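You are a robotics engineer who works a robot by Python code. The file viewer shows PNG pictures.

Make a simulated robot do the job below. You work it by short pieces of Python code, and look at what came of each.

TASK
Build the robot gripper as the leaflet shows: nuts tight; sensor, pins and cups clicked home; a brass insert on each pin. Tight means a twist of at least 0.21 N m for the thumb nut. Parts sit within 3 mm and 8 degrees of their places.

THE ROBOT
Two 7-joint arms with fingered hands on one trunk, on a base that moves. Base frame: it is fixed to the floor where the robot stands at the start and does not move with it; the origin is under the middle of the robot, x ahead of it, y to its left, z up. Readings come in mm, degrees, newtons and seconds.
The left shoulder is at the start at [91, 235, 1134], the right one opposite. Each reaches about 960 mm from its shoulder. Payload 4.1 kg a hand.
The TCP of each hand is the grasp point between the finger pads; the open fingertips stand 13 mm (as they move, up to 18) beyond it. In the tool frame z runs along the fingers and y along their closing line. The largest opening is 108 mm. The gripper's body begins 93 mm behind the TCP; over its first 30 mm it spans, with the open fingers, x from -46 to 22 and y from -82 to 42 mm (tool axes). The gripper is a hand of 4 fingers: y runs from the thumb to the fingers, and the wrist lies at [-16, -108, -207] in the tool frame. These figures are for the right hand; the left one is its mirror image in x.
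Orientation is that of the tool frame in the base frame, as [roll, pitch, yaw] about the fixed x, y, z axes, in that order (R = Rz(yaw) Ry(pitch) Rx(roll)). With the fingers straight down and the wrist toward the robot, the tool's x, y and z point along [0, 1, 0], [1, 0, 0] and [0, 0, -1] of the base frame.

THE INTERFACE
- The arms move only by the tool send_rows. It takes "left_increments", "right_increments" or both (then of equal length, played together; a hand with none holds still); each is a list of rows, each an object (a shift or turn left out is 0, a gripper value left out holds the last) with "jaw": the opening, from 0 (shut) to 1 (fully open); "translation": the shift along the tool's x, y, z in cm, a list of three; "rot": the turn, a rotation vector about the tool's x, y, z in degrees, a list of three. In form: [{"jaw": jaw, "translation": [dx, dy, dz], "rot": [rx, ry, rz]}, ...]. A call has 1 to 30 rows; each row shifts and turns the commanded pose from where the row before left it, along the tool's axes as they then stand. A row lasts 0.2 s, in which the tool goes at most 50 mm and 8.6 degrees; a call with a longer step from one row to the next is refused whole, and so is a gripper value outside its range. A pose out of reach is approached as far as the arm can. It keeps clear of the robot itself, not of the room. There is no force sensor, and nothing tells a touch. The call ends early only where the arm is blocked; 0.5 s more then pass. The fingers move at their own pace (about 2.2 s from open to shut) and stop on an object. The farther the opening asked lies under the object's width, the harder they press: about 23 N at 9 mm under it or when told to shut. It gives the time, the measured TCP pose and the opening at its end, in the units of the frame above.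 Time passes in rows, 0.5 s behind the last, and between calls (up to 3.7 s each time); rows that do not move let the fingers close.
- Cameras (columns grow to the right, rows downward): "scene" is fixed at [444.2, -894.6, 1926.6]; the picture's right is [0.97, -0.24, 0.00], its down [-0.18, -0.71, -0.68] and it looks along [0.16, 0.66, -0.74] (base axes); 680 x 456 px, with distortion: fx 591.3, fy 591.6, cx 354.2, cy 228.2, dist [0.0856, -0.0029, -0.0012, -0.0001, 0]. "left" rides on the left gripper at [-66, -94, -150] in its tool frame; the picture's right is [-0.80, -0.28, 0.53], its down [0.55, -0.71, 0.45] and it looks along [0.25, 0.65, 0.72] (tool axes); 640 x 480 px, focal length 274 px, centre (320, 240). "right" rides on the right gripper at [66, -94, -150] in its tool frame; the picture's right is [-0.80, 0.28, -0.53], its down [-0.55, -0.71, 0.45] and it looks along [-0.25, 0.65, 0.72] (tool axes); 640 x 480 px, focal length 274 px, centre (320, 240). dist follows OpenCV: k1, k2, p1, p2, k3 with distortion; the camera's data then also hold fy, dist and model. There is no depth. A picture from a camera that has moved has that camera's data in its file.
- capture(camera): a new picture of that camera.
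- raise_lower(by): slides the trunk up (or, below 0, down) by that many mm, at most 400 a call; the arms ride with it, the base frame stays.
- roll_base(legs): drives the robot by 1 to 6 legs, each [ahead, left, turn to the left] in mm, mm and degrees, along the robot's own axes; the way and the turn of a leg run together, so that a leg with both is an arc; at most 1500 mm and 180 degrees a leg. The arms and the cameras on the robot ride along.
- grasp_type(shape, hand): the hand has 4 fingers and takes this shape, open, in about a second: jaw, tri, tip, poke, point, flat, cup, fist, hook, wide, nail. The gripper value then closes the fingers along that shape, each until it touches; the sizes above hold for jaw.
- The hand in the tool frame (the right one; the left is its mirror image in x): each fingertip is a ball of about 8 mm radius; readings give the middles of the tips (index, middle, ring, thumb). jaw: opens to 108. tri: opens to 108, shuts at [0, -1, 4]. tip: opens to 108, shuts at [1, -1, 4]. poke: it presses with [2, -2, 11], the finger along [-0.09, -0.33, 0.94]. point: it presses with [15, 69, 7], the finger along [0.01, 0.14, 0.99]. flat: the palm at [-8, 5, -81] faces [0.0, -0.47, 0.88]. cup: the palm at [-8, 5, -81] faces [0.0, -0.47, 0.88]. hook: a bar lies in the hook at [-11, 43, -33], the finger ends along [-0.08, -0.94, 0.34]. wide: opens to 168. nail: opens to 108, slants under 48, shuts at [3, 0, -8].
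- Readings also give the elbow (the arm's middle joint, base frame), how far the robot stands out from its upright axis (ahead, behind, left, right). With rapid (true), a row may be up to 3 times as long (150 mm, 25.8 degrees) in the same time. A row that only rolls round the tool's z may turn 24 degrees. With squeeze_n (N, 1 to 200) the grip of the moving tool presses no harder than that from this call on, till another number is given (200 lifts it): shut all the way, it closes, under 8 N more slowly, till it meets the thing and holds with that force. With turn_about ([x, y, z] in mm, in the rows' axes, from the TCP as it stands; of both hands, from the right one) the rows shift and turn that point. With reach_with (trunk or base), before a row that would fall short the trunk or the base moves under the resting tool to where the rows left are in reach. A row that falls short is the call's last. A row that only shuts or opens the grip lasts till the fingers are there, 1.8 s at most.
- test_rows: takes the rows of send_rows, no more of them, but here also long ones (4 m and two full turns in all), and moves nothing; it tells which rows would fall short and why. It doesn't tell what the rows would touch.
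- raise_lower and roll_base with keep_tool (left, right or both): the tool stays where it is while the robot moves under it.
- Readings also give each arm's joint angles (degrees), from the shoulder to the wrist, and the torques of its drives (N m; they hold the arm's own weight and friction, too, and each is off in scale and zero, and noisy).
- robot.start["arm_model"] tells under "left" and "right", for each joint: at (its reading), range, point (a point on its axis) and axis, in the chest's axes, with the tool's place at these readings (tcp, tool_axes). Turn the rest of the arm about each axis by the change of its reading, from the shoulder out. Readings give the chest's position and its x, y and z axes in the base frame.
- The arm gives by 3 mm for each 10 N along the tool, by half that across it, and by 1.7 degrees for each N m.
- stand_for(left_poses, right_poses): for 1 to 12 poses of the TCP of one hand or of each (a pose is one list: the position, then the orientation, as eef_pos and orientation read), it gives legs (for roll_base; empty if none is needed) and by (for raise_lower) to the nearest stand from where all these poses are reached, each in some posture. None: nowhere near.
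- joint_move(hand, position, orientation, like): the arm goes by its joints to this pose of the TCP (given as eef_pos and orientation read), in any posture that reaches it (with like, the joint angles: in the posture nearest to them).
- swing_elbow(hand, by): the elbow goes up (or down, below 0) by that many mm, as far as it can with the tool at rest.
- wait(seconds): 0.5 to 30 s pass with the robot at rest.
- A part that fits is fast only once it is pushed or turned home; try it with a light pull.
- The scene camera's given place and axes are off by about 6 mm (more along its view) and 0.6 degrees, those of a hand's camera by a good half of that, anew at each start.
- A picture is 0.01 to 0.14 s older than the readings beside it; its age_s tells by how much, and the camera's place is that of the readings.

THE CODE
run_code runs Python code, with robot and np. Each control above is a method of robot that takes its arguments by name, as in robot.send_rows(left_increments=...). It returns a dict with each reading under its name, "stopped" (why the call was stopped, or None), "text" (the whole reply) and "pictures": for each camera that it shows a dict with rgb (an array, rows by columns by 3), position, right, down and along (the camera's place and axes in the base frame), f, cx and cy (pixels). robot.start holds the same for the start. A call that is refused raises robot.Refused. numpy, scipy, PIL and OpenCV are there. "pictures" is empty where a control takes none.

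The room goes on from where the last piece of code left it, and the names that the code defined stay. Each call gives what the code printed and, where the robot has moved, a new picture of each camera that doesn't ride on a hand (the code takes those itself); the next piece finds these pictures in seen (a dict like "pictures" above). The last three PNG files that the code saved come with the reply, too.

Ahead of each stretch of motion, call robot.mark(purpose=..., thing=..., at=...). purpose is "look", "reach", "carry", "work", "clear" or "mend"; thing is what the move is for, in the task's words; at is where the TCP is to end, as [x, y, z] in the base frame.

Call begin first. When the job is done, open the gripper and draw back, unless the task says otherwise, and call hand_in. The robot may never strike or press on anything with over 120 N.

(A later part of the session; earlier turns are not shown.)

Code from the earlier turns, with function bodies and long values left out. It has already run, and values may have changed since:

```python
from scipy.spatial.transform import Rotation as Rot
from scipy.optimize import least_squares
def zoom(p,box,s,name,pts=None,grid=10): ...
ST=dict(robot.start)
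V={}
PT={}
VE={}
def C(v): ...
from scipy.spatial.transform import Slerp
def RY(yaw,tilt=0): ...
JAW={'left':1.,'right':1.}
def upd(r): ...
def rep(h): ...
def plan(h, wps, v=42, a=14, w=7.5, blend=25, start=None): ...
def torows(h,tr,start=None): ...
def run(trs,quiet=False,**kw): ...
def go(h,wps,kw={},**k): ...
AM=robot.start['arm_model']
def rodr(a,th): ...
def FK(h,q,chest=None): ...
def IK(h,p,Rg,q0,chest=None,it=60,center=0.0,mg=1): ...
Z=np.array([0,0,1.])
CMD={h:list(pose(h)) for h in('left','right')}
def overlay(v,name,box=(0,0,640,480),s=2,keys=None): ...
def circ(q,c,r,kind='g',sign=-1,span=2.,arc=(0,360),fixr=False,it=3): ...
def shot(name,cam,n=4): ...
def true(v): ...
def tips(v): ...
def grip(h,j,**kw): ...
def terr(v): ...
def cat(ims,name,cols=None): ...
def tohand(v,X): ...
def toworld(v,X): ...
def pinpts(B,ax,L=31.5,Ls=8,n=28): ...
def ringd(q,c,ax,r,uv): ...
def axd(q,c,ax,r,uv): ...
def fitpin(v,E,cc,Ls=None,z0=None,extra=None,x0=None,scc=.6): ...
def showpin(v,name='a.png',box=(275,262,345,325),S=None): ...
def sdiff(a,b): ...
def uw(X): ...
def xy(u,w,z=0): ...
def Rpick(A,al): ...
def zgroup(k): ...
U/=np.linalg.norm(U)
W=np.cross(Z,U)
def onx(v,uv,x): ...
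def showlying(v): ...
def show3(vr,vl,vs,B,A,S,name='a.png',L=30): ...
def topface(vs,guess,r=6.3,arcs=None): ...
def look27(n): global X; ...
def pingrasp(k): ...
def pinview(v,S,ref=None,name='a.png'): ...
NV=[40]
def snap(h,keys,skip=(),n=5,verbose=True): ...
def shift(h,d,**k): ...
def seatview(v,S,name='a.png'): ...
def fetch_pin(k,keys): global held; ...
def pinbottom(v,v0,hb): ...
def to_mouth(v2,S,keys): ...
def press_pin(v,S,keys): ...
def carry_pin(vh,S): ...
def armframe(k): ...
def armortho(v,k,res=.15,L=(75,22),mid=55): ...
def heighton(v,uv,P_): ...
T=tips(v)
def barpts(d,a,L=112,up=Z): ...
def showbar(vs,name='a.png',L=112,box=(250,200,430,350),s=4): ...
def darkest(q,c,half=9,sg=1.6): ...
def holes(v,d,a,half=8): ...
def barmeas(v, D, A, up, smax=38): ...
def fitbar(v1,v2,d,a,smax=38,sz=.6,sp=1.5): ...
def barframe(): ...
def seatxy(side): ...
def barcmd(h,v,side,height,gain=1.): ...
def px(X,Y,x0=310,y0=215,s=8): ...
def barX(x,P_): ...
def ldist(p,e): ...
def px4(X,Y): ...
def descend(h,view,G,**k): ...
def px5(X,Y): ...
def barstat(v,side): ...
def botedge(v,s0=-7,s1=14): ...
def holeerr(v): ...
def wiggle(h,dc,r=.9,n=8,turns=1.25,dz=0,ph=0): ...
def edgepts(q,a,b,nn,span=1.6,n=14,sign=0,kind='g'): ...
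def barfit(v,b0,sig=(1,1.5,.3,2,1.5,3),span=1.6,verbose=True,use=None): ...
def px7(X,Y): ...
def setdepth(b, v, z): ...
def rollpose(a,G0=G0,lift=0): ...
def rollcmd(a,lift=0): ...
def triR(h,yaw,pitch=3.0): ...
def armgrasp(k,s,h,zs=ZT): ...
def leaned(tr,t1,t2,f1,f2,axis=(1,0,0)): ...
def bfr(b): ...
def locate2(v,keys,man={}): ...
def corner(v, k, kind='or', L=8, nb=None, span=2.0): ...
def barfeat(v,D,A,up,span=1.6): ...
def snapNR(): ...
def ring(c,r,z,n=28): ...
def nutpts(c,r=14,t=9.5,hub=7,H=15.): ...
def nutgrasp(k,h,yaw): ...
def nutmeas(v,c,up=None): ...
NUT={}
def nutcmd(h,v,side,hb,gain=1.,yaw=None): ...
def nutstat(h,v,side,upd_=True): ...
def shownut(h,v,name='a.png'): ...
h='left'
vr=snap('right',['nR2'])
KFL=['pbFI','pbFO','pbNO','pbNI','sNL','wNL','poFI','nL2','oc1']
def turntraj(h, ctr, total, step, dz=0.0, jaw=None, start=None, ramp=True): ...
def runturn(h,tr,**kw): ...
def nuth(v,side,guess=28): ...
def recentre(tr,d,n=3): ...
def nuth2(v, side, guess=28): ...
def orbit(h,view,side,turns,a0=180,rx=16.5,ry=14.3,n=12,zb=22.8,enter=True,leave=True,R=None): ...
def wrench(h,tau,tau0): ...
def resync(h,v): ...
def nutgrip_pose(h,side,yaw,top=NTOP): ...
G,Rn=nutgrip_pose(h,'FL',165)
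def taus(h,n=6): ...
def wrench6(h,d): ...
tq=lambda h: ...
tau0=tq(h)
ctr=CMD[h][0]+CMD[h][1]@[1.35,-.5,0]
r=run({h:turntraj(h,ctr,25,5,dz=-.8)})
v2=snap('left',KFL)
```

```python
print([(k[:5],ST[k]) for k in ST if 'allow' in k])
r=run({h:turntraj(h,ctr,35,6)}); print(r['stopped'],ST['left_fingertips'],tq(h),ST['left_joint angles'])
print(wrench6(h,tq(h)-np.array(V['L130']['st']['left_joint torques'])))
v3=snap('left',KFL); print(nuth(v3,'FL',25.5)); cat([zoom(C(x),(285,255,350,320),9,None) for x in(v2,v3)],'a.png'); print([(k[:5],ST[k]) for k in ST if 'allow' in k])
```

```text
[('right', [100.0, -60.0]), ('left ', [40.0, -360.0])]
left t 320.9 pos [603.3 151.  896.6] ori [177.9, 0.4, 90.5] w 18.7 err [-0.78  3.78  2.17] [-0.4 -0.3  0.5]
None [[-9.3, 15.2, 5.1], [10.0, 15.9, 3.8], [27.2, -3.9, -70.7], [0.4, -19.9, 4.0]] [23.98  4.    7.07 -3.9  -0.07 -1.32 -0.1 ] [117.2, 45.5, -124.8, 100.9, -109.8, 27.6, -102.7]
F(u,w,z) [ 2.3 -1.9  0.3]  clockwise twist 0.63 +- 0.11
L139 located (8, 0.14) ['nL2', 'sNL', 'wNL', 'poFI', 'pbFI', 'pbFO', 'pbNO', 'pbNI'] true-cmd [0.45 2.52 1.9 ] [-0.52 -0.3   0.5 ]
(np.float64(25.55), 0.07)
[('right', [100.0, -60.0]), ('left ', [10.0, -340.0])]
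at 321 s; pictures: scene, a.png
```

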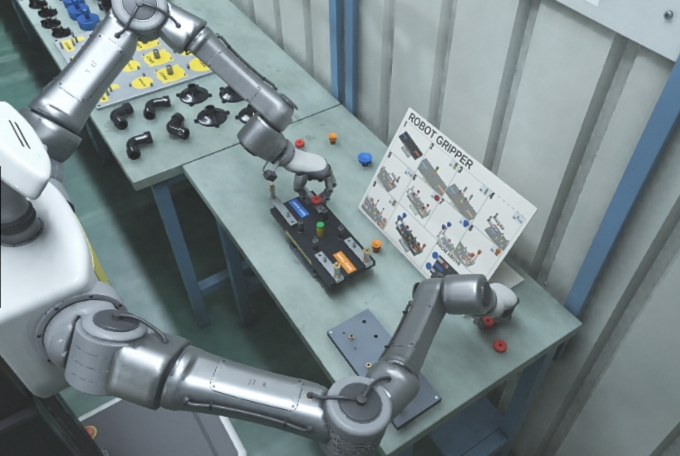

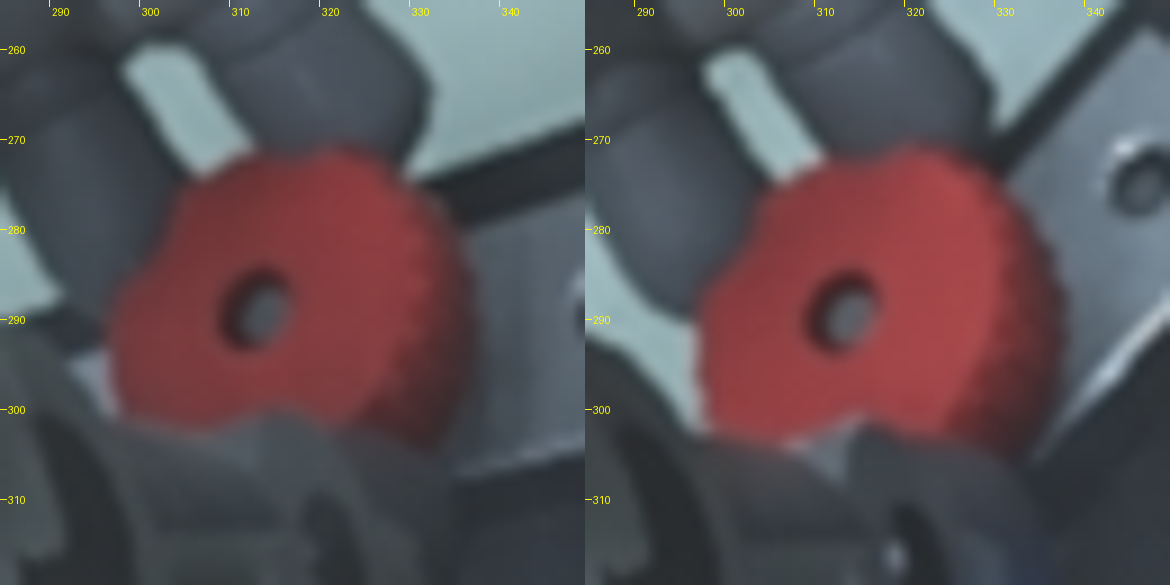

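```python
r=run({h:turntraj(h,ctr,9,3)},squeeze_n=23); t1=tq(h); print(r['stopped'],ST['left_fingertips'],t1)
v2=snap('left',KFL); e1=np.degrees(Rot.from_matrix(true(v2)[1]@CMD[h][1].T).as_rotvec())
run({h:[(CMD[h][0],CMD[h][1],.4)]}); print(tq(h),wrench6(h,t1-tq(h)))
v3=snap('left',KFL); e2=np.degrees(Rot.from_matrix(true(v3)[1]@CMD[h][1].T).as_rotvec()); print('spring back',e1-e2,'-> N m',(e1-e2)[2]/1.7, nuth(v3,'FL',25.5))
cat([zoom(C(x),(285,255,350,320),9,None) for x in(v2,v3)],'a.png')
```

```text
left t 322.4 pos [602.9 152.9 895.6] ori [178.2, 0.3, 81.1] w 16.2 err [-0.96  5.74  1.17] [-0.3   0.05  0.1 ]
None [[-9.5, 15.1, 5.4], [9.6, 12.9, 3.0], [27.2, -3.9, -70.7], [0.4, -19.9, 1.5]] [23.9   1.36 10.01 -1.14  1.61 -2.49  0.32]
L140 located (7, 0.13) ['sNL', 'wNL', 'poFI', 'pbFI', 'pbFO', 'pbNO', 'pbNI'] true-cmd [0.91 5.45 2.12] [-0.44  0.08  0.19]
left t 324.1 pos [602.9 148.9 895.9] ori [178.3, 0.5, 80.8] w 42.3 err [-0.96  1.74  1.47] [-0.48  0.18 -0.2 ]
[23.01  5.64  6.54 -4.24  0.33 -0.51  0.1 ] F(u,w,z) [ 8.4 -4.   0.1]  clockwise twist 0.22 +- 0.13
L141 located (7, 0.13) ['sNL', 'wNL', 'poFI', 'pbFI', 'pbFO', 'pbNO', 'pbNI'] true-cmd [-0.65  0.71  2.42] [-0.46  0.24 -0.3 ]
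spring back [ 0.02 -0.17  0.49] -> N m 0.2872847527447985 (np.float64(25.71), 0.04)
at 324 s; pictures: scene, a.png
```

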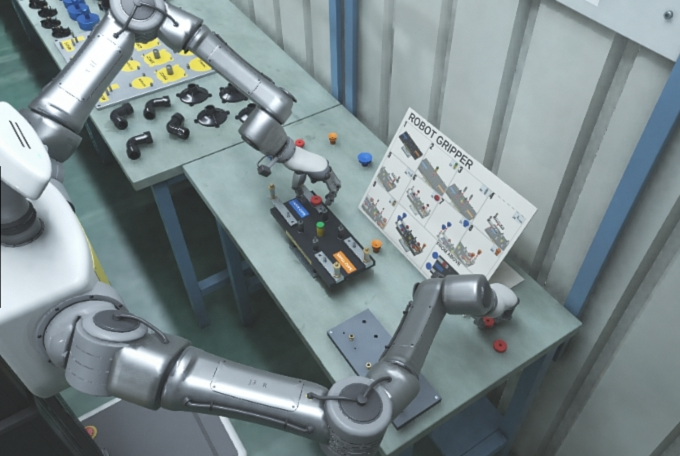

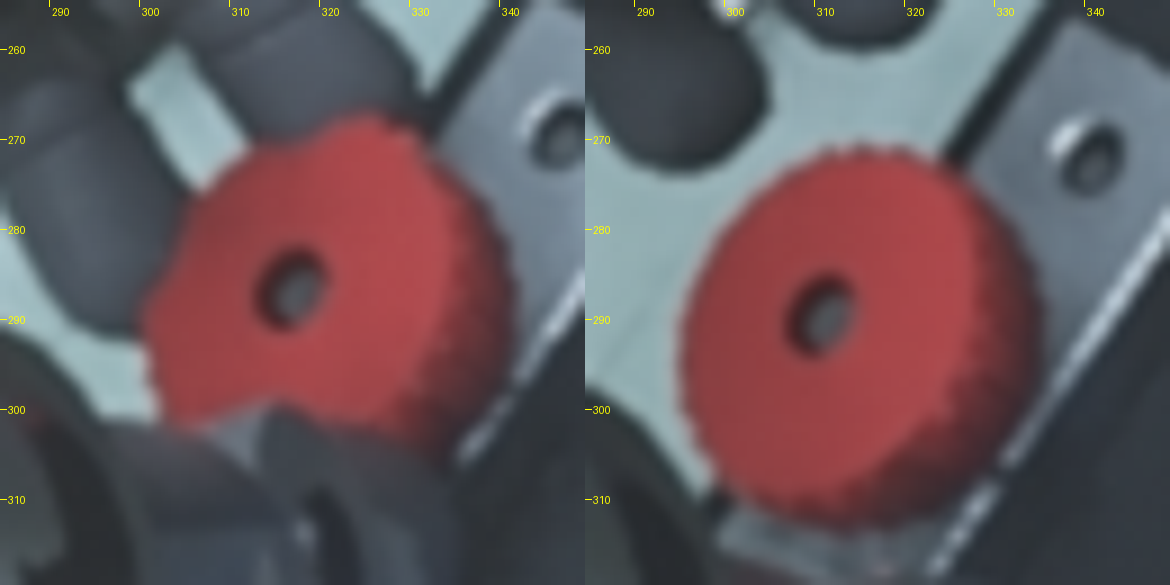

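```python
def linkR(h,q):
    m=AM[h]; Rm=np.array(ST['chest axes']).T.copy(); Rs=[];ax=[]
    for i in range(7):
        ax.append(Rm@m['A'][i]); Rm=Rm@rodr(m['A'][i],np.radians(q[i]-m['at'][i])); Rs.append(Rm)
    return ax,Rs
def Ymat(h,q):
    ax,Rs=linkR(h,q); Y=np.zeros((7,28))
    for i in range(7):
        for j in range(i,7): Y[i,3*j:3*j+3]=np.cross(Z,ax[i])@Rs[j]
        Y[i,21+i]=1
    return Y
GM={}
def fitgrav(h,excl=()):
    S={}
    for k,p in V.items():
        st=p.get('st')
        if st and h+'_joint torques' in st and k not in excl: S[st['t']]=(k,np.array(st[h+'_joint angles']),np.array(st[h+'_joint torques']))
    ks=[s[0] for s in S.values()]; Ys=np.array([Ymat(h,s[1]) for s in S.values()]); Ts=np.array([s[2] for s in S.values()]); sg=np.array([.5,.5,.4,.3,.1,.1,.06])
    def f(x): return np.r_[((np.einsum('nij,j->ni',Ys,x[:28])*(1+x[28:])-Ts)/sg).ravel(),x[:28]/20,x[28:]/.05]
    s=least_squares(f,np.zeros(35),loss='soft_l1'); s=least_squares(f,s.x,loss='cauchy'); GM[h]=s.x
    R_=s.fun[:len(Ts)*7].reshape(-1,7)*sg; print(h,len(Ts),'mad',(1.48*np.median(np.abs(R_),0)).round(2),'scale',s.x[28:].round(2)); return ks,R_
def ext(h,st=None,show=True):
    st=st or ST; qn=np.array(st[h+'_joint angles']); x=GM[h]; d=np.array(st[h+'_joint torques'])/(1+x[28:])-Ymat(h,qn)@x[:28]
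    t_,Rm_,ax,pt=FK(h,qn); J=np.r_[np.cross(ax,t_-pt).T/1000,ax.T]
    sg=np.array([.5,.5,.4,.3,.1,.1,.06]); pr=np.array([30,30,30,.15,.15,2.])
    A=np.r_[J.T/sg[:,None],np.diag(1/pr)]; x=np.linalg.lstsq(A,np.r_[d/sg,np.zeros(6)],rcond=None)[0]
    return np.round([x[:3]@U,x[:3]@W,x[2],-x[5]],2)
for hh in('left','right'): fitgrav(hh)
for k in ['L117','L122','L124','L125','L126','L127','L128','L129','L130','L131','L132','L133','L134','L135','L136','L137','L138','L139','L140','L141']: print(k,ext('left',V[k]['st']))
```

```text
Traceback (most recent call last):
  File "code189", line 28, in <module>
    for hh in('left','right'): fitgrav(hh)
                               ~~~~~~~^^^^
  File "code189", line 17, in fitgrav
    if st and h+'_joint torques' in st and k not in excl: S[st['t']]=(k,np.array(st[h+'_joint angles']),np.array(st[h+'_joint torques']))
                                                            ~~^^^^^
KeyError: 't'
at 324 s; pictures: none, as the robot has not moved
```

```python
print(list(V['L141']['st'].keys()))
def fitgrav(h,excl=()):
    S={}
    for k,p in V.items():
        st=p.get('st')
        if st and h+'_joint torques' in st and k not in excl: S[tuple(st[h+'_joint torques'])]=(k,np.array(st[h+'_joint angles']),np.array(st[h+'_joint torques']))
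    ks=[s[0] for s in S.values()]; Ys=np.array([Ymat(h,s[1]) for s in S.values()]); Ts=np.array([s[2] for s in S.values()]); sg=np.array([.5,.5,.4,.3,.1,.1,.06])
    def f(x): return np.r_[((np.einsum('nij,j->ni',Ys,x[:28])*(1+x[28:])-Ts)/sg).ravel(),x[:28]/20,x[28:]/.05]
    s=least_squares(f,np.zeros(35),loss='soft_l1'); s=least_squares(f,s.x,loss='cauchy'); GM[h]=s.x
    R_=s.fun[:len(Ts)*7].reshape(-1,7)*sg; print(h,len(Ts),'mad',(1.48*np.median(np.abs(R_),0)).round(2),'scale',s.x[28:].round(2)); return ks,R_
for hh in('left','right'): fitgrav(hh)
for k in ['L117','L122','L124','L125','L126','L127','L128','L129','L130','L131','L132','L133','L134','L135','L136','L137','L138','L139','L140','L141']: print(k,ext('left',V[k]['st']))
```

```text
['left_eef_pos', 'left_orientation', 'left_width', 'left_shape', 'left_fingertips', 'left_joint angles', 'left_joint torques', 'left_elbow', 'robot x, y, heading', 'chest position', 'chest axes', "left joints allow a turn about the tool's z of"]
left 78 mad [0.71 0.64 0.47 0.48 0.12 0.1  0.06] scale [ 0.   -0.01 -0.01  0.03  0.01 -0.13  0.  ]
right 83 mad [0.64 0.35 0.38 0.33 0.13 0.11 0.06] scale [ 0.03 -0.01 -0.02  0.    0.   -0.01  0.  ]
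L117 [-0.12 -0.45  1.05  0.03]
L122 [-1.95 -1.59  2.32  0.21]
L124 [-0.44  0.41 -0.45  0.11]
L125 [-0.22 -0.26  0.73  0.01]
L126 [-0.18  0.06 -0.08  0.05]
L127 [ 0.46 -0.32 -3.75 -0.1 ]
L128 [-0.48 -4.96 -1.05  0.2 ]
L129 [-2.26  2.37 -3.17  0.04]
L130 [ 0.11  0.65 -0.63 -0.06]
L131 [ 0.34 -0.29 -0.77 -0.08]
L132 [-0.44 -0.44  0.93 -0.1 ]
L133 [ 0.12  0.49  0.43 -0.07]
L134 [23.4   2.59 -7.1   0.12]
L135 [ 0.55 -0.16 -0.11  0.07]
L136 [ 0.24 -0.08  0.4  -0.05]
L137 [ 0.1  -0.28 -0.75  0.08]
L138 [ 4.2   1.62 -2.81  0.3 ]
L139 [ 3.69  0.89 -1.95  0.55]
L140 [ 9.3  -3.73 -1.23  0.28]
L141 [ 0.08 -0.18 -0.86  0.01]
at 324 s; pictures: none, as the robot has not moved
```

```python
GnL,RnL=nutgrasp('nL2','left',200); c0=CMD['left'][0].copy(); pH=GnL+[0,0,40]-[-.3,2.2,.7]
trL=plan('left',[(c0+[0,0,70],None,.4),(np.r_[(c0*.2+GnL*.8)[:2],955],RY(180,-1.8),.4),(pH+[0,0,40],RnL,.4),(pH,RnL,.4)],v=38,a=12,w=8.4,blend=28)
print(len(trL),robot.test_rows(left_increments=torows('left',trL))['text'][:200])
qj=np.array(ST['left_joint angles'])
for p_,R_,_ in trL[::3]+trL[-1:]:
    qj,e_,pt=IK('left',p_,R_,qj,center=.3); print(qj.round(),round(e_,1),uw(p_).round(),'elbow',uw(pt[3]).round())
p,R=nutcmd('right',vr,'FR',28,yaw=48); p=p+(terr(vr)-[.8,-1.1,-.5]); cr=CMD['right'][0].copy(); Rm=Slerp([0,1],Rot.from_matrix(np.array([CMD['right'][1],R])))
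trR=plan('right',[(np.r_[cr[:2],945]-30*W,None),(p+[0,0,42]+20*U,R),(p+[0,0,12],R),(p,R)],v=32,a=9,w=7,blend=30)
print(len(trR),robot.test_rows(right_increments=torows('right',trR))['text'][:200])
qj=np.array(ST['right_joint angles'])
for p_,R_,_ in trR[::3]+trR[-1:]:
    qj,e_,pt=IK('right',p_,R_,qj,center=.3); print(qj.round(),round(e_,1),uw(p_).round(),'elbow',uw(pt[3]).round())
```

```text
20 every row is in reach
left fingertips at the last pose, as now bent (base frame): [[615.0, 505.0, 850.0], [597.0, 499.0, 850.0], [593.0, 458.0, 914.0], [624.0, 446.0, 850.0]]
[ 108.   52. -113.   98. -100.   30. -129.] 0.0 [-82.  40.  36.] elbow [-395. -192.  418.]
[ 109.   57. -106.   99.  -98.   41. -127.] 0.0 [-104.   48.   94.] elbow [-420. -211.  429.]
[ 107.   58. -104.   97. -106.   56. -105.] 0.0 [-166.   73.   91.] elbow [-427. -213.  423.]
[ 105.   57. -103.   90. -107.   70.  -90.] 0.0 [-228.   98.   89.] elbow [-425. -205.  411.]
[ 103.   54. -103.   78. -105.   81.  -79.] 0.0 [-290.  123.   86.] elbow [-413. -192.  395.]
[  97.   48. -105.   58. -101.   88.  -72.] 0.0 [-357.  151.   53.] elbow [-390. -167.  355.]
[  90.   43. -104.   45. -100.   87.  -70.] 0.0 [-385.  162.   -9.] elbow [-372. -151.  303.]
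[  90.   43. -104.   45. -101.   87.  -69.] 0.0 [-385.  162.  -15.] elbow [-372. -151.  299.]
19 every row is in reach
right fingertips at the last pose, as now bent (base frame): [[656.0, 11.0, 910.0], [675.0, 5.0, 911.0], [683.0, -23.0, 984.0], [655.0, -25.0, 910.0]]
[ 59.  60. -65.  82.  57. -48.  42.] 0.0 [384. 195. -45.] elbow [ 505. -246.  192.]
[ 63.  66. -63.  89.  61. -55.  43.] 0.0 [384. 178.  28.] elbow [ 523. -259.  231.]
[ 66.  70. -61.  98.  66. -58.  40.] 0.0 [342. 148.  76.] elbow [ 532. -268.  257.]
[ 67.  69. -61. 108.  68. -57.  36.] 0.0 [257. 109.  80.] elbow [ 527. -261.  257.]
[ 69.  65. -61. 114.  71. -57.  30.] 0.0 [172.  70.  83.] elbow [ 508. -241.  255.]
[ 71.  59. -63. 117.  72. -57.  27.] 0.0 [96. 39. 74.] elbow [ 478. -213.  246.]
[ 68.  56. -65. 116.  67. -56.  28.] 0.0 [83. 38. 43.] elbow [ 470. -208.  225.]
[ 68.  56. -65. 116.  67. -56.  28.] 0.0 [83. 38. 43.] elbow [ 470. -208.  226.]
at 324 s; pictures: scene
```

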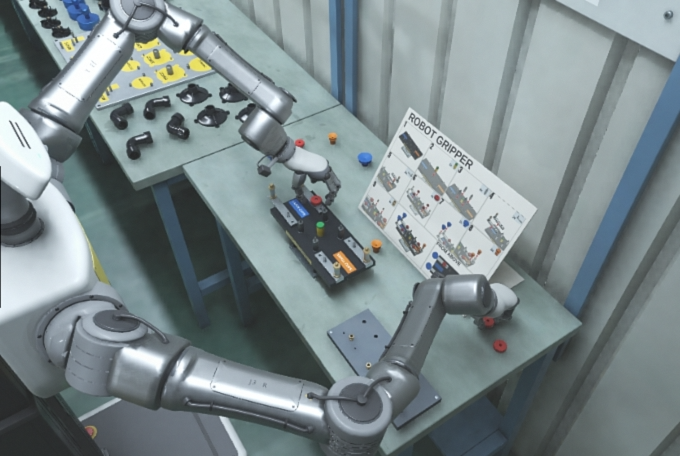

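```python
GnL,RnL=nutgrasp('nL2','left',140); pH=GnL+[0,0,40]-[-.3,2.2,.7]
trL=plan('left',[(c0+[0,0,70],None,.4),(np.r_[(c0*.2+GnL*.8)[:2],955],RY(130,-1.8),.4),(pH+[0,0,40],RnL,.4),(pH,RnL,.4)],v=38,a=12,w=8.4,blend=28)
print(len(trL),robot.test_rows(left_increments=torows('left',trL))['text'][:30])
robot.mark(purpose='carry',thing='thumb nut onto the far-right stud (right hand); left hand reaches for the next nut',at=[float(x) for x in p])
run({'left':trL,'right':trR})
h='right'; KFR=['poFI','poNI','poFO','poNO','sNR','wNR','pbFI','pbNI','pbFO','pbNO','sNL','wNL']
v=snap('right',KFR); nutstat(h,v,'FR'); shownut(h,v); overlay(v,'b.png',s=2)
vl=snap('left',['nL2','oc2','bc1']); overlay(vl,'c.png',s=2)
```

```text
16 every row is in reach
left fin
left t 329.2 pos [614.7 474.5 854.1] ori [178.6, 0.1, 139.5] w 42.3 err [-0.02  1.45 -1.1 ] [-0.37  0.18 -0.5 ]
right t 329.2 pos [659.2  -7.8 914.5] ori [178.4, -0.1, 160.0] w 19.3 err [-0.17  0.94  0.93] [-0.15  0.16  0.  ]
R142 located (11, 0.29) ['sNL', 'sNR', 'wNR', 'poFI', 'poFO', 'poNO', 'poNI', 'pbFI', 'pbFO', 'pbNO', 'pbNI'] true-cmd [-0.19  1.28  1.01] [-0.18  0.46 -0.01]
nut bottom [-2.59 -0.2  29.5 ] hole seen off by [ 0.29 -0.54] tilt [0.04 0.33]
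L143 located (1, 0.0) ['nL2'] true-cmd [ 0.65  1.94 -1.12] [-0.32  0.1  -0.48]
at 329 s; pictures: scene, a.png, b.png, c.png
```

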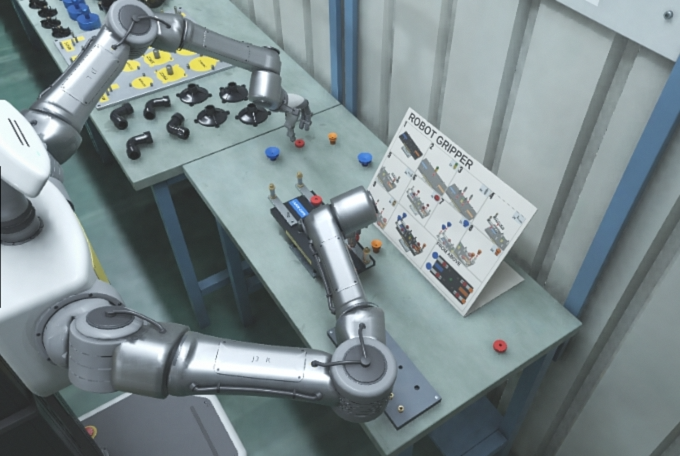

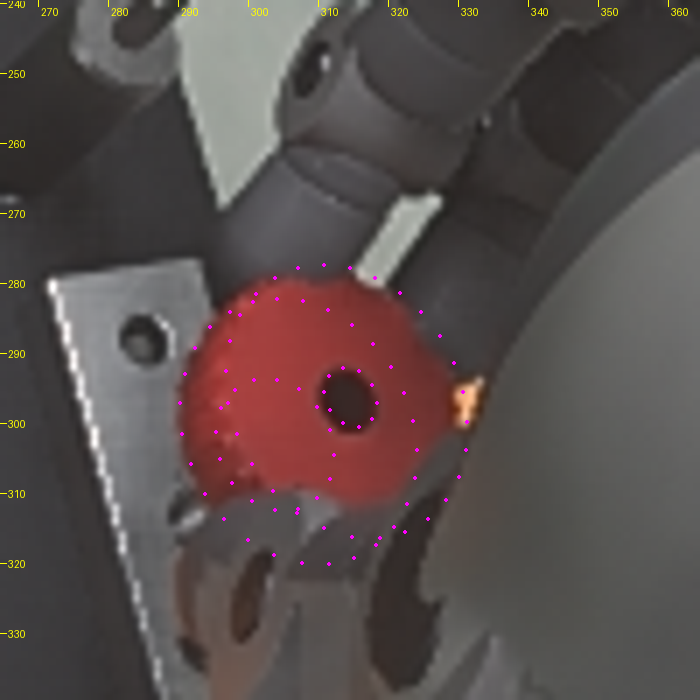

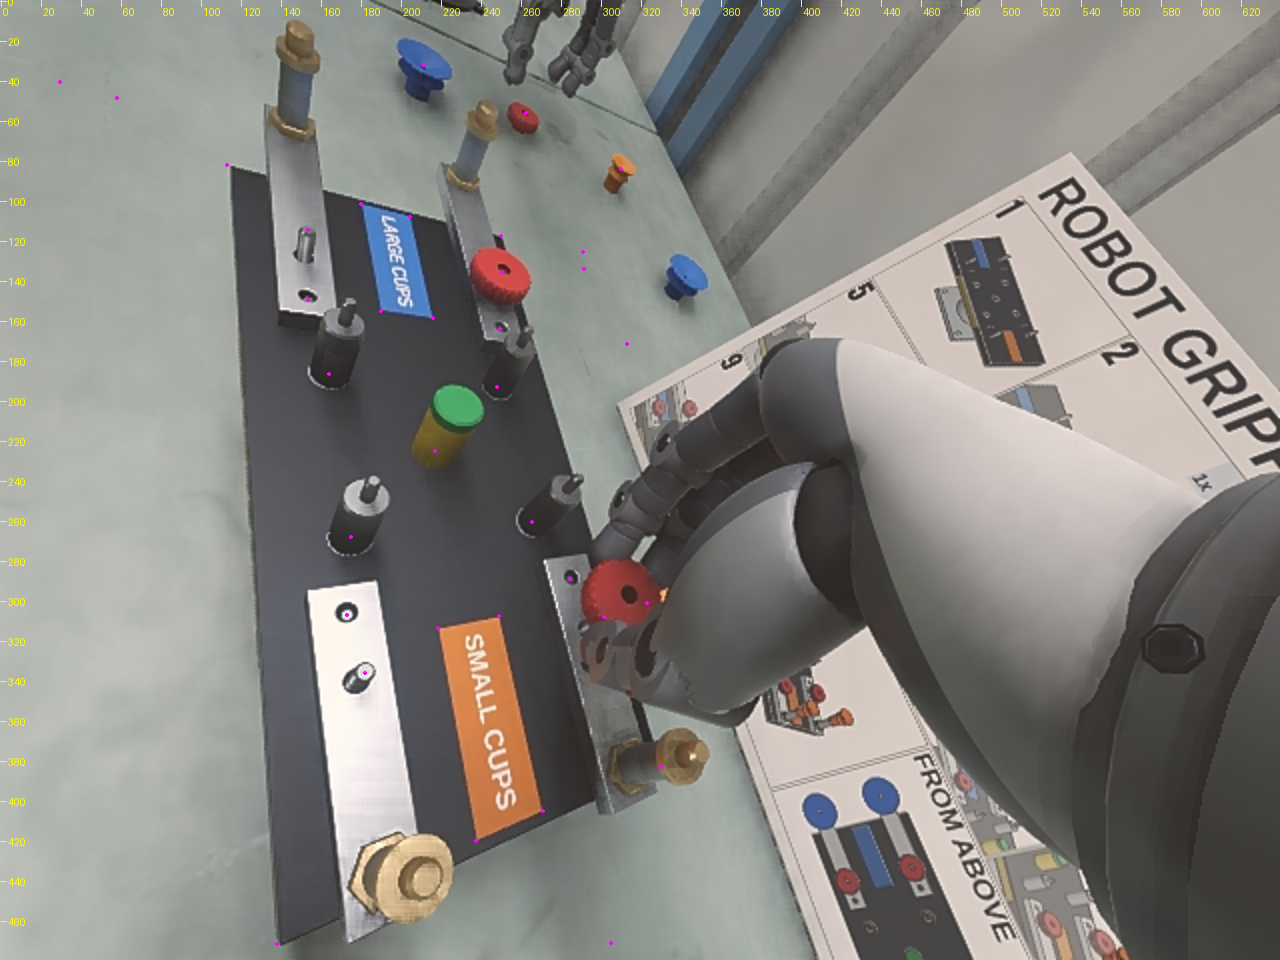

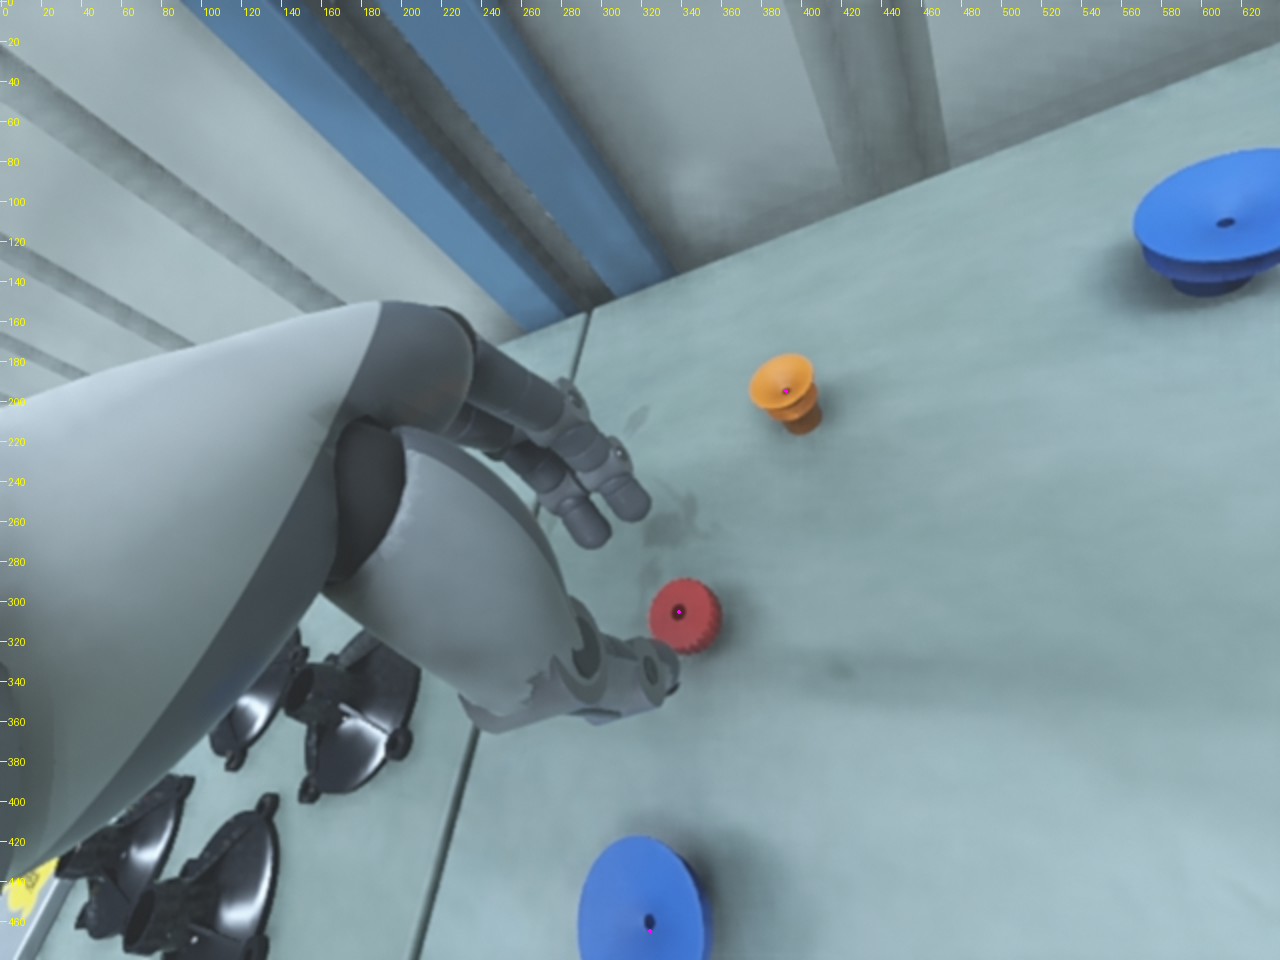

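```python
def nutupd(h,v):
    n=NUT[h]; c=toworld(v,n['c']); f=circ(C(v),c,3,'red',1,span=1.8); n['c']=tohand(v,f[0])
nutupd(h,v)
p,R=nutcmd(h,v,'FR',24.8,gain=.9); cr=CMD[h][0]
trR=plan(h,[(np.r_[p[:2],cr[2]-2],R),(p,R)],v=2,a=1.2,blend=.5)
c=GnL-terr(vl)-[0,0,1.2]; cl=CMD['left'][0]
trL=plan('left',[(np.r_[c[:2],cl[2]-10],None,.4),(c,None,.4)],v=9,a=4,blend=4)
run({'left':trL,'right':trR})
v=snap('right',KFR); nutstat(h,v,'FR')
vl=snap('left',['nL2','oc2']); print([uw(t) for t in tips(vl)],tohand(vl,PT['nL2']))
```

```text
left t 331.1 pos [613.8 473.9 815. ] ori [178.6, 0.2, 139.5] w 42.3 err [ 0.04  0.59 -0.82] [-0.43  0.11 -0.5 ]
right t 331.1 pos [660.8  -9.  908.6] ori [178.0, 0.1, 160.0] w 19.3 err [ 0.18  1.47 -0.26] [0.08 0.16 0.  ]
R144 located (11, 0.2) ['sNR', 'wNL', 'wNR', 'poFI', 'poFO', 'poNO', 'poNI', 'pbFI', 'pbFO', 'pbNO', 'pbNI'] true-cmd [0.   1.72 0.08] [0.05 0.06 0.04]
nut bottom [-0.6   0.38 23.88] hole seen off by [-0.05  0.12] tilt [ 0.08 -0.45]
L145 located (1, 0.01) ['nL2'] true-cmd [ 0.93  1.27 -1.15] [-0.37  0.03 -0.54]
[array([-392.98,  192.25,  -59.  ]), array([-408.33,  183.03,  -59.08]), array([-405.52,  141.13,    4.38]), array([-373.47,  135.27,  -59.09])] [ 1.14  0.47 -1.2 ]
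at 331 s; pictures: scene
```

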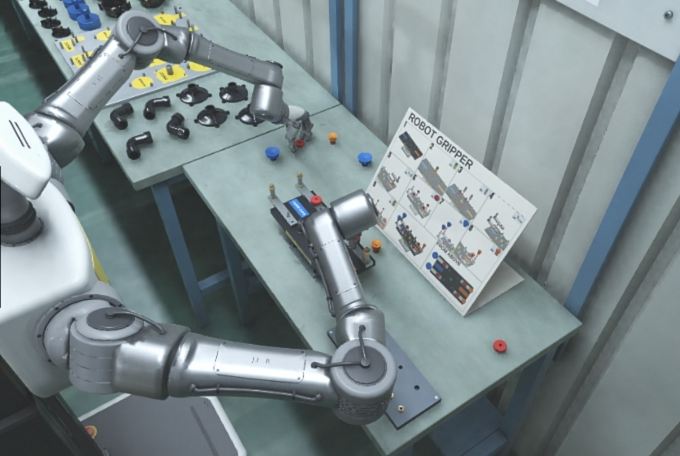

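```python
cr=CMD[h][0]; dl=.55*U-.42*W
trR=plan(h,[(cr+dl+[0,0,-.3],),(cr+dl+[0,0,-4],)],v=1.2,a=.8,blend=.3)
trL=[(CMD['left'][0],CMD['left'][1],0.)]*len(trR)
run({'left':trL,'right':trR},squeeze_n=14)
v=snap('right',KFR); nutstat(h,v,'FR'); print(ext(h),ST['left_fingertips'],ST['left_width'])
```

```text
left t 333.2 pos [613.8 474.  814.9] ori [178.6, 0.1, 139.5] w 21.4 err [ 0.04  0.69 -0.92] [-0.37  0.18 -0.5 ]
right t 333.2 pos [661.   -9.9 906.4] ori [177.9, 0.2, 160.0] w 20.3 err [0.58 1.23 1.54] [0.14 0.03 0.  ]
R146 located (11, 0.29) ['sNL', 'sNR', 'wNR', 'poFI', 'poFO', 'poNO', 'poNI', 'pbFI', 'pbFO', 'pbNO', 'pbNI'] true-cmd [0.42 1.82 0.18] [ 0.05  0.24 -0.  ]
nut bottom [-0.01  0.34 19.98] hole seen off by [-0.25  0.32] tilt [ 0.14 -0.28]
[ 0.05  0.11 -0.32 -0.02] [[-10.7, 16.9, 4.2], [10.6, 18.1, 4.1], [27.1, -5.9, -69.6], [-0.1, -17.8, 3.2]] 21.4
at 333 s; pictures: scene
```

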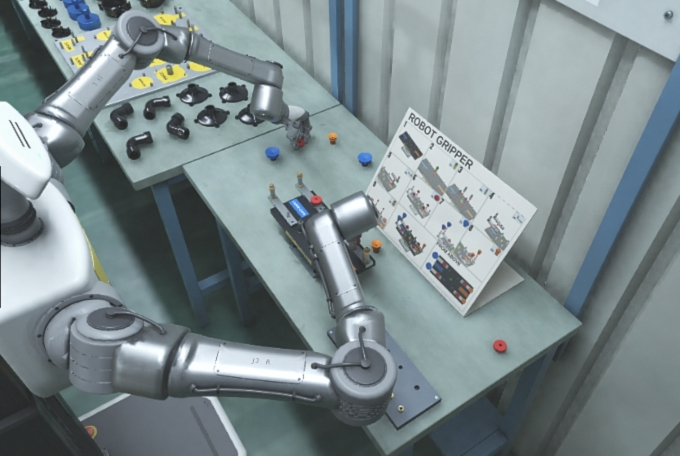

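```python
vl=snap('left',['oc2']); f=nutmeas(vl,PT['nL2']); NUT['left']=dict(c=tohand(vl,f[0]),up=true(vl)[1].T@Z); print(NUT['left'])
cr=CMD[h][0].copy(); Rr=CMD[h][1].copy()
tr1=plan(h,[(cr+[0,0,-6.8]-.3*W,)],v=2.5,a=1.5)
ctr=tr1[-1][0]+Rr@NUT[h]['c']
tr2=turntraj(h,ctr,95,12,dz=-.2,start=(tr1[-1][0],Rr)); tr2=[(p_+np.array([-.3,3.,0])*(i+1)/len(tr2),R_,j) for i,(p_,R_,j) in enumerate(tr2)]
print(robot.test_rows(right_increments=torows(h,tr1+tr2))['text'][:100])
robot.mark(purpose='work',thing='start the far-right thumb nut on its thread',at=[float(x) for x in tr2[-1][0]])
r=run({h:tr1+tr2}); print(r['stopped'],ext(h),ST['right_joint angles'])
v=snap('right',KFR); nutstat(h,v,'FR'); print(nuth(v,'FR',29.7)); overlay(v,'b.png',s=2)
```

```text
Traceback (most recent call last):
  File "code26", line 15, in locate
    drop(v); auto(v,only=keys,skip=skip,span=sp,verbose=False); r=PnP(v)
                                                                  ~~~^^^
  File "code26", line 7, in PnP
    s=least_squares(f,np.zeros(6),loss='soft_l1',f_scale=1.5); VE[v]=s.x
  File "code26", line 6, in f
    def f(x): return np.r_[((proj(camfix(p,HE[p['cam']],x),X)-uv)/sg[:,None]).ravel(),x/np.repeat((1.5,.15),3)]
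                             ~~~~^^^^^^^^^^^^^^^^^^^^^^^^^^^^
  File "code2", line 11, in proj
    X=np.asarray(X,float); Y=(X-p['position'])@CR(p).T
                              ~^~~~~~~~~~~~~~
ValueError: operands could not be broadcast together with shapes (0,) (3,)
at 333 s; pictures: none, as the robot has not moved
```

```python
vl='L%d'%(NV[0]-1); t_,Rt=true('L145'); VE[vl]=np.r_[t_-V[vl]['tcp'],np.degrees(Rot.from_matrix(Rt@V[vl]['Rt'].T).as_rotvec())]
f=nutmeas(vl,PT['nL2']); NUT['left']=dict(c=tohand(vl,f[0]),up=true(vl)[1].T@Z); print(NUT['left'],f[1:])
cr=CMD[h][0].copy(); Rr=CMD[h][1].copy()
tr1=plan(h,[(cr+[0,0,-6.8]-.3*W,)],v=2.5,a=1.5)
ctr=tr1[-1][0]+Rr@NUT[h]['c']
tr2=turntraj(h,ctr,95,12,dz=-.2,start=(tr1[-1][0],Rr)); tr2=[(p_+np.array([-.3,3.,0])*(i+1)/len(tr2),R_,j) for i,(p_,R_,j) in enumerate(tr2)]
print(robot.test_rows(right_increments=torows(h,tr1+tr2))['text'][:100])
robot.mark(purpose='work',thing='start the far-right thumb nut on its thread',at=[float(x) for x in tr2[-1][0]])
r=run({h:tr1+tr2}); print(r['stopped'],ext(h),ST['right_joint angles'])
v=snap('right',KFR); nutstat(h,v,'FR'); print(nuth(v,'FR',29.7)); overlay(v,'b.png',s=2)
```

```text
{'c': array([ 0.96,  1.58, -1.17]), 'up': array([-0.  ,  0.03, -1.  ])} (np.float64(2.9558157648913728), 0.10572073221479439, np.float64(1.0))
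every row is in reach
right fingertips at the last pose, as now bent (base frame): [[680.0, -4.0, 89
right t 336.7 pos [661.9  -8.1 898.5] ori [177.9, 0.5, 65.0] w 19.9 err [ 0.6  -0.1   0.64] [-0.25 -0.02  0.  ]
None [-5.89  1.65 -3.43  0.16] [79.3, 37.1, -77.5, 111.8, 55.3, -112.3, 130.8]
R148 located (2, 0.13) ['wNR', 'poNI'] true-cmd [ 1.14 -1.04 -0.31] [-0.26  0.05  0.07]
nut bottom [ 0.23  0.37 12.49] hole seen off by [ 1.26 -0.57] tilt [-0.71  0.17]
(np.float64(29.07), 0.39)
at 337 s; pictures: scene, b.png
```

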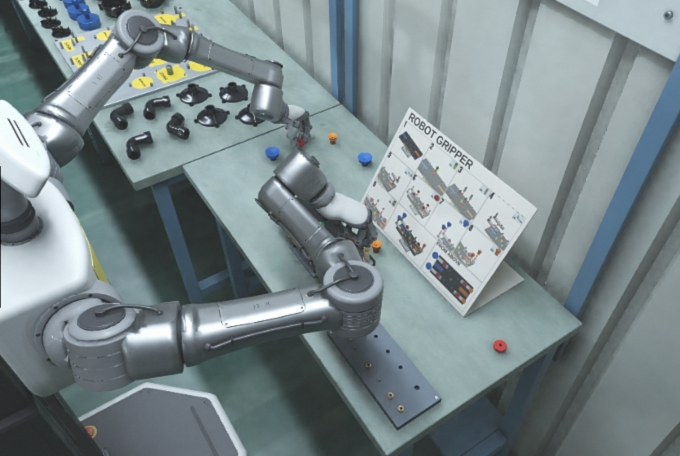

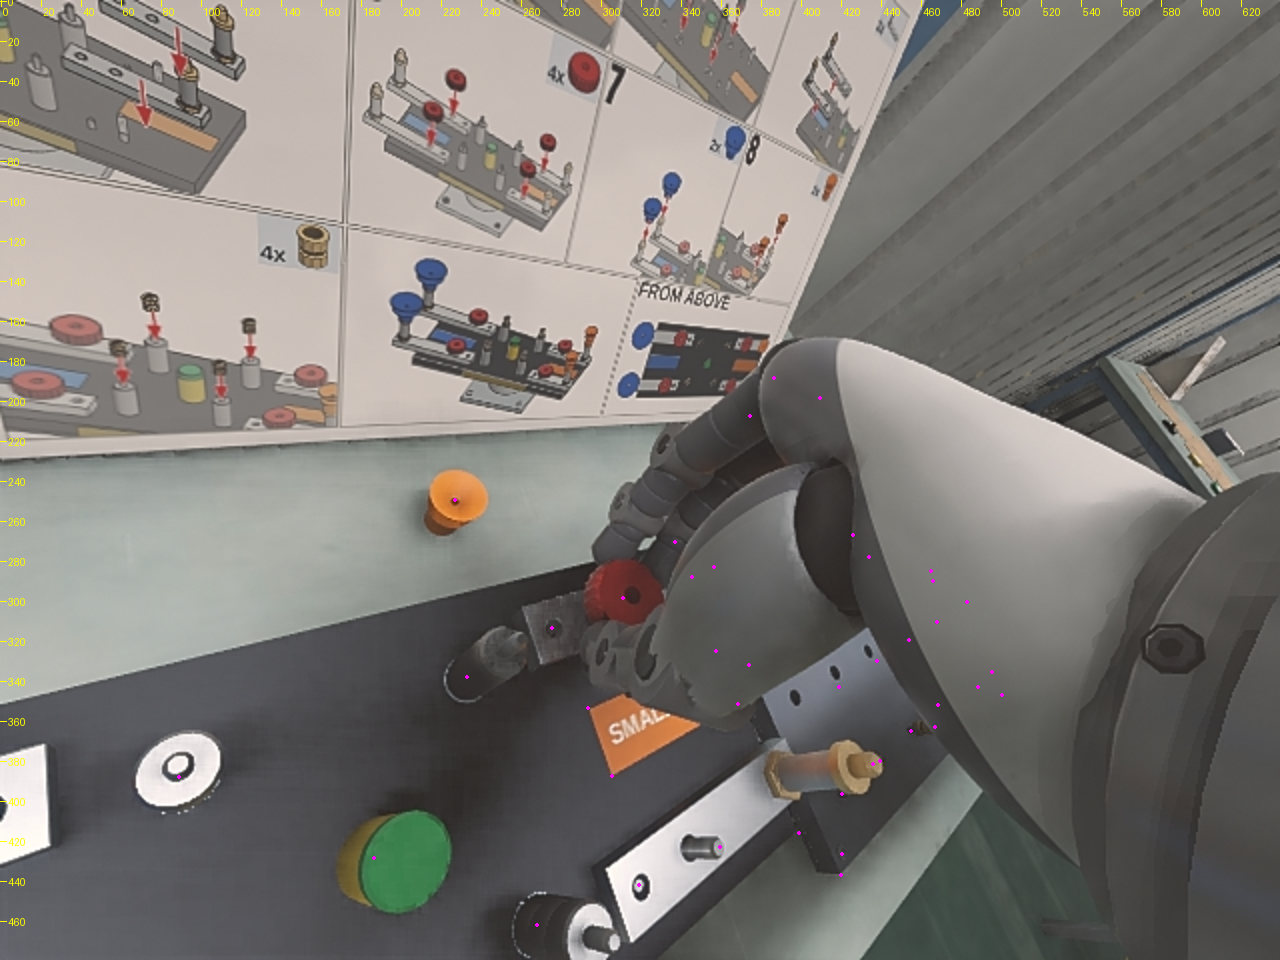

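```python
c0=CMD[h][0].copy(); Rp=RY(110,-1.8)
run({h:[(c0,CMD[h][1],.36)]},quiet=True)
go(h,[(c0+[0,0,14],),(c0+[0,0,36],Rp)],v=16,a=7,w=8.4,blend=6)
r=upd(robot.grasp_type(shape='poke',hand='right')); JAW[h]=1.; print(ST['right_fingertips'])
v=snap('right',KFR); print('nut top',nuth(v,'FR',29.7)); overlay(v,'a.png',s=2)
```

```text
right t 340.7 pos [661.5  -6.6 933.1] ori [178.4, 0.0, 110.1] w 40.1 err [ 0.2   1.4  -0.76] [-0.07  0.19  0.1 ]
[[2.1, 2.5, 3.8], [-9.9, -3.4, -49.1], [-27.6, -8.0, -56.4], [7.1, 0.3, -42.7]]
R149 located (7, 0.22) ['sNR', 'wNR', 'poFI', 'poFO', 'poNO', 'poNI', 'pbFI'] true-cmd [ 0.52  1.87 -0.39] [-0.16  0.21  0.03]
nut top (np.float64(29.58), 0.01)
at 342 s; pictures: scene, a.png
```

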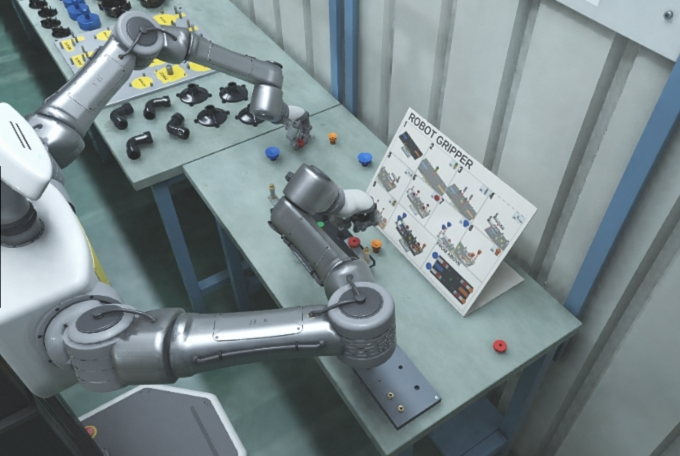

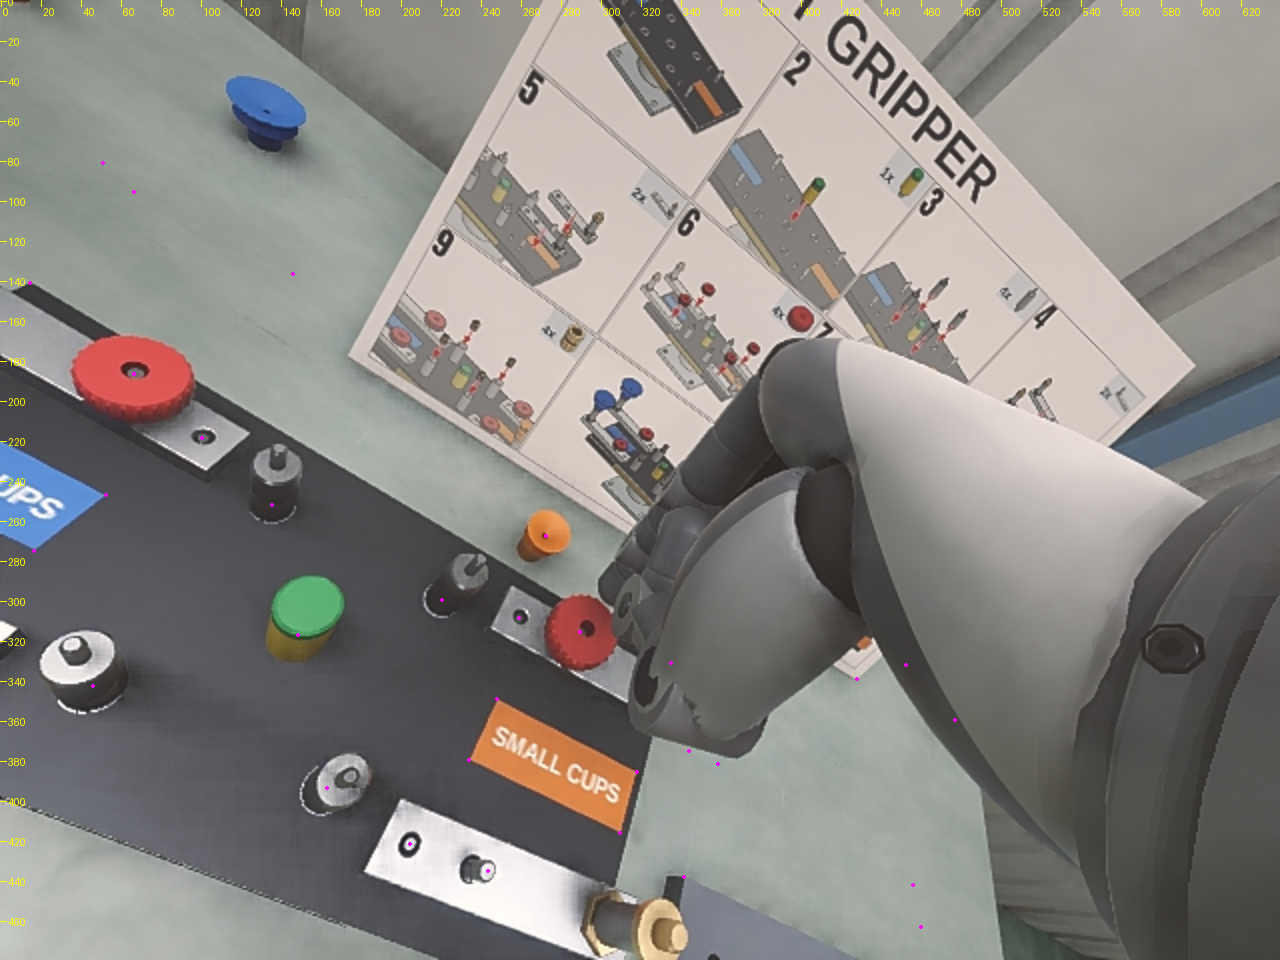

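```python
def crank(h,view,side,turns,top0,top1,a0=0,rx=9.3,ry=10.8,n=9,press=1.7,land=True,e=None):
    R=CMD[h][1]; ball=np.array([-1.8 if h=='left' else 1.8,2.6,3.7]); s_=seatxy(side)[1]+[0,0,8.7-press]
    c=s_-R@ball-(terr(view) if e is None else e); ex=R[:,0]*[1,1,0]; ey=R[:,1]*[1,1,0]
    def P(a,z,k=1):
        d=np.cos(np.radians(a))*U+np.sin(np.radians(a))*W; return c+k*((d@ex)*ex*rx+(d@ey)*ey*ry)+[0,0,z]
    tr=[]
    if land: tr=plan(h,[(P(a0,top0+10),R),(P(a0,top0),R)],v=10,a=4,blend=4)
    N=int(round(turns*n)); tr+=[(P(a0-360*i/n,top0+(top1-top0)*i/N,1.03),R,JAW[h]) for i in range(1,N+1)]
    return tr
robot.mark(purpose='work',thing='spin the far-right thumb nut down with a fingertip',at=[float(x) for x in seatxy('FR')[1]+[0,0,35]])
eR=terr(v); tr=crank(h,v,'FR',2,29.6,28.4,e=eR); print(len(tr)); r=run({h:tr}); print(r['stopped'],ST['right_fingertips'],ext(h))
v=snap('right',KFR); print('nut top',nuth(v,'FR',28.5),uw(tips(v)[0])-uw(seatxy('FR')[1])); zoom(C(v),(255,235,365,335),8,'a.png')
```

```text
24
right t 347.6 pos [665.3 -21.4 912.6] ori [178.1, -0.1, 110.0] w 0.0 err [3.06 2.03 3.12] [ 0.13 -0.06 -0.  ]
None [[2.1, 2.7, 4.7], [-8.5, -3.3, -50.6], [-26.9, -8.0, -59.9], [6.1, -2.8, -44.2]] [ 2.56 -0.87 -6.21 -0.01]
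R150 located (6, 0.24) ['sNR', 'wNR', 'poFI', 'poFO', 'poNO', 'poNI'] true-cmd [2.96 3.38 2.91] [0.18 0.07 0.04]
nut top (np.float64(29.96), 0.05) [ 8.69  2.94 37.71]
at 348 s; pictures: scene, a.png
```

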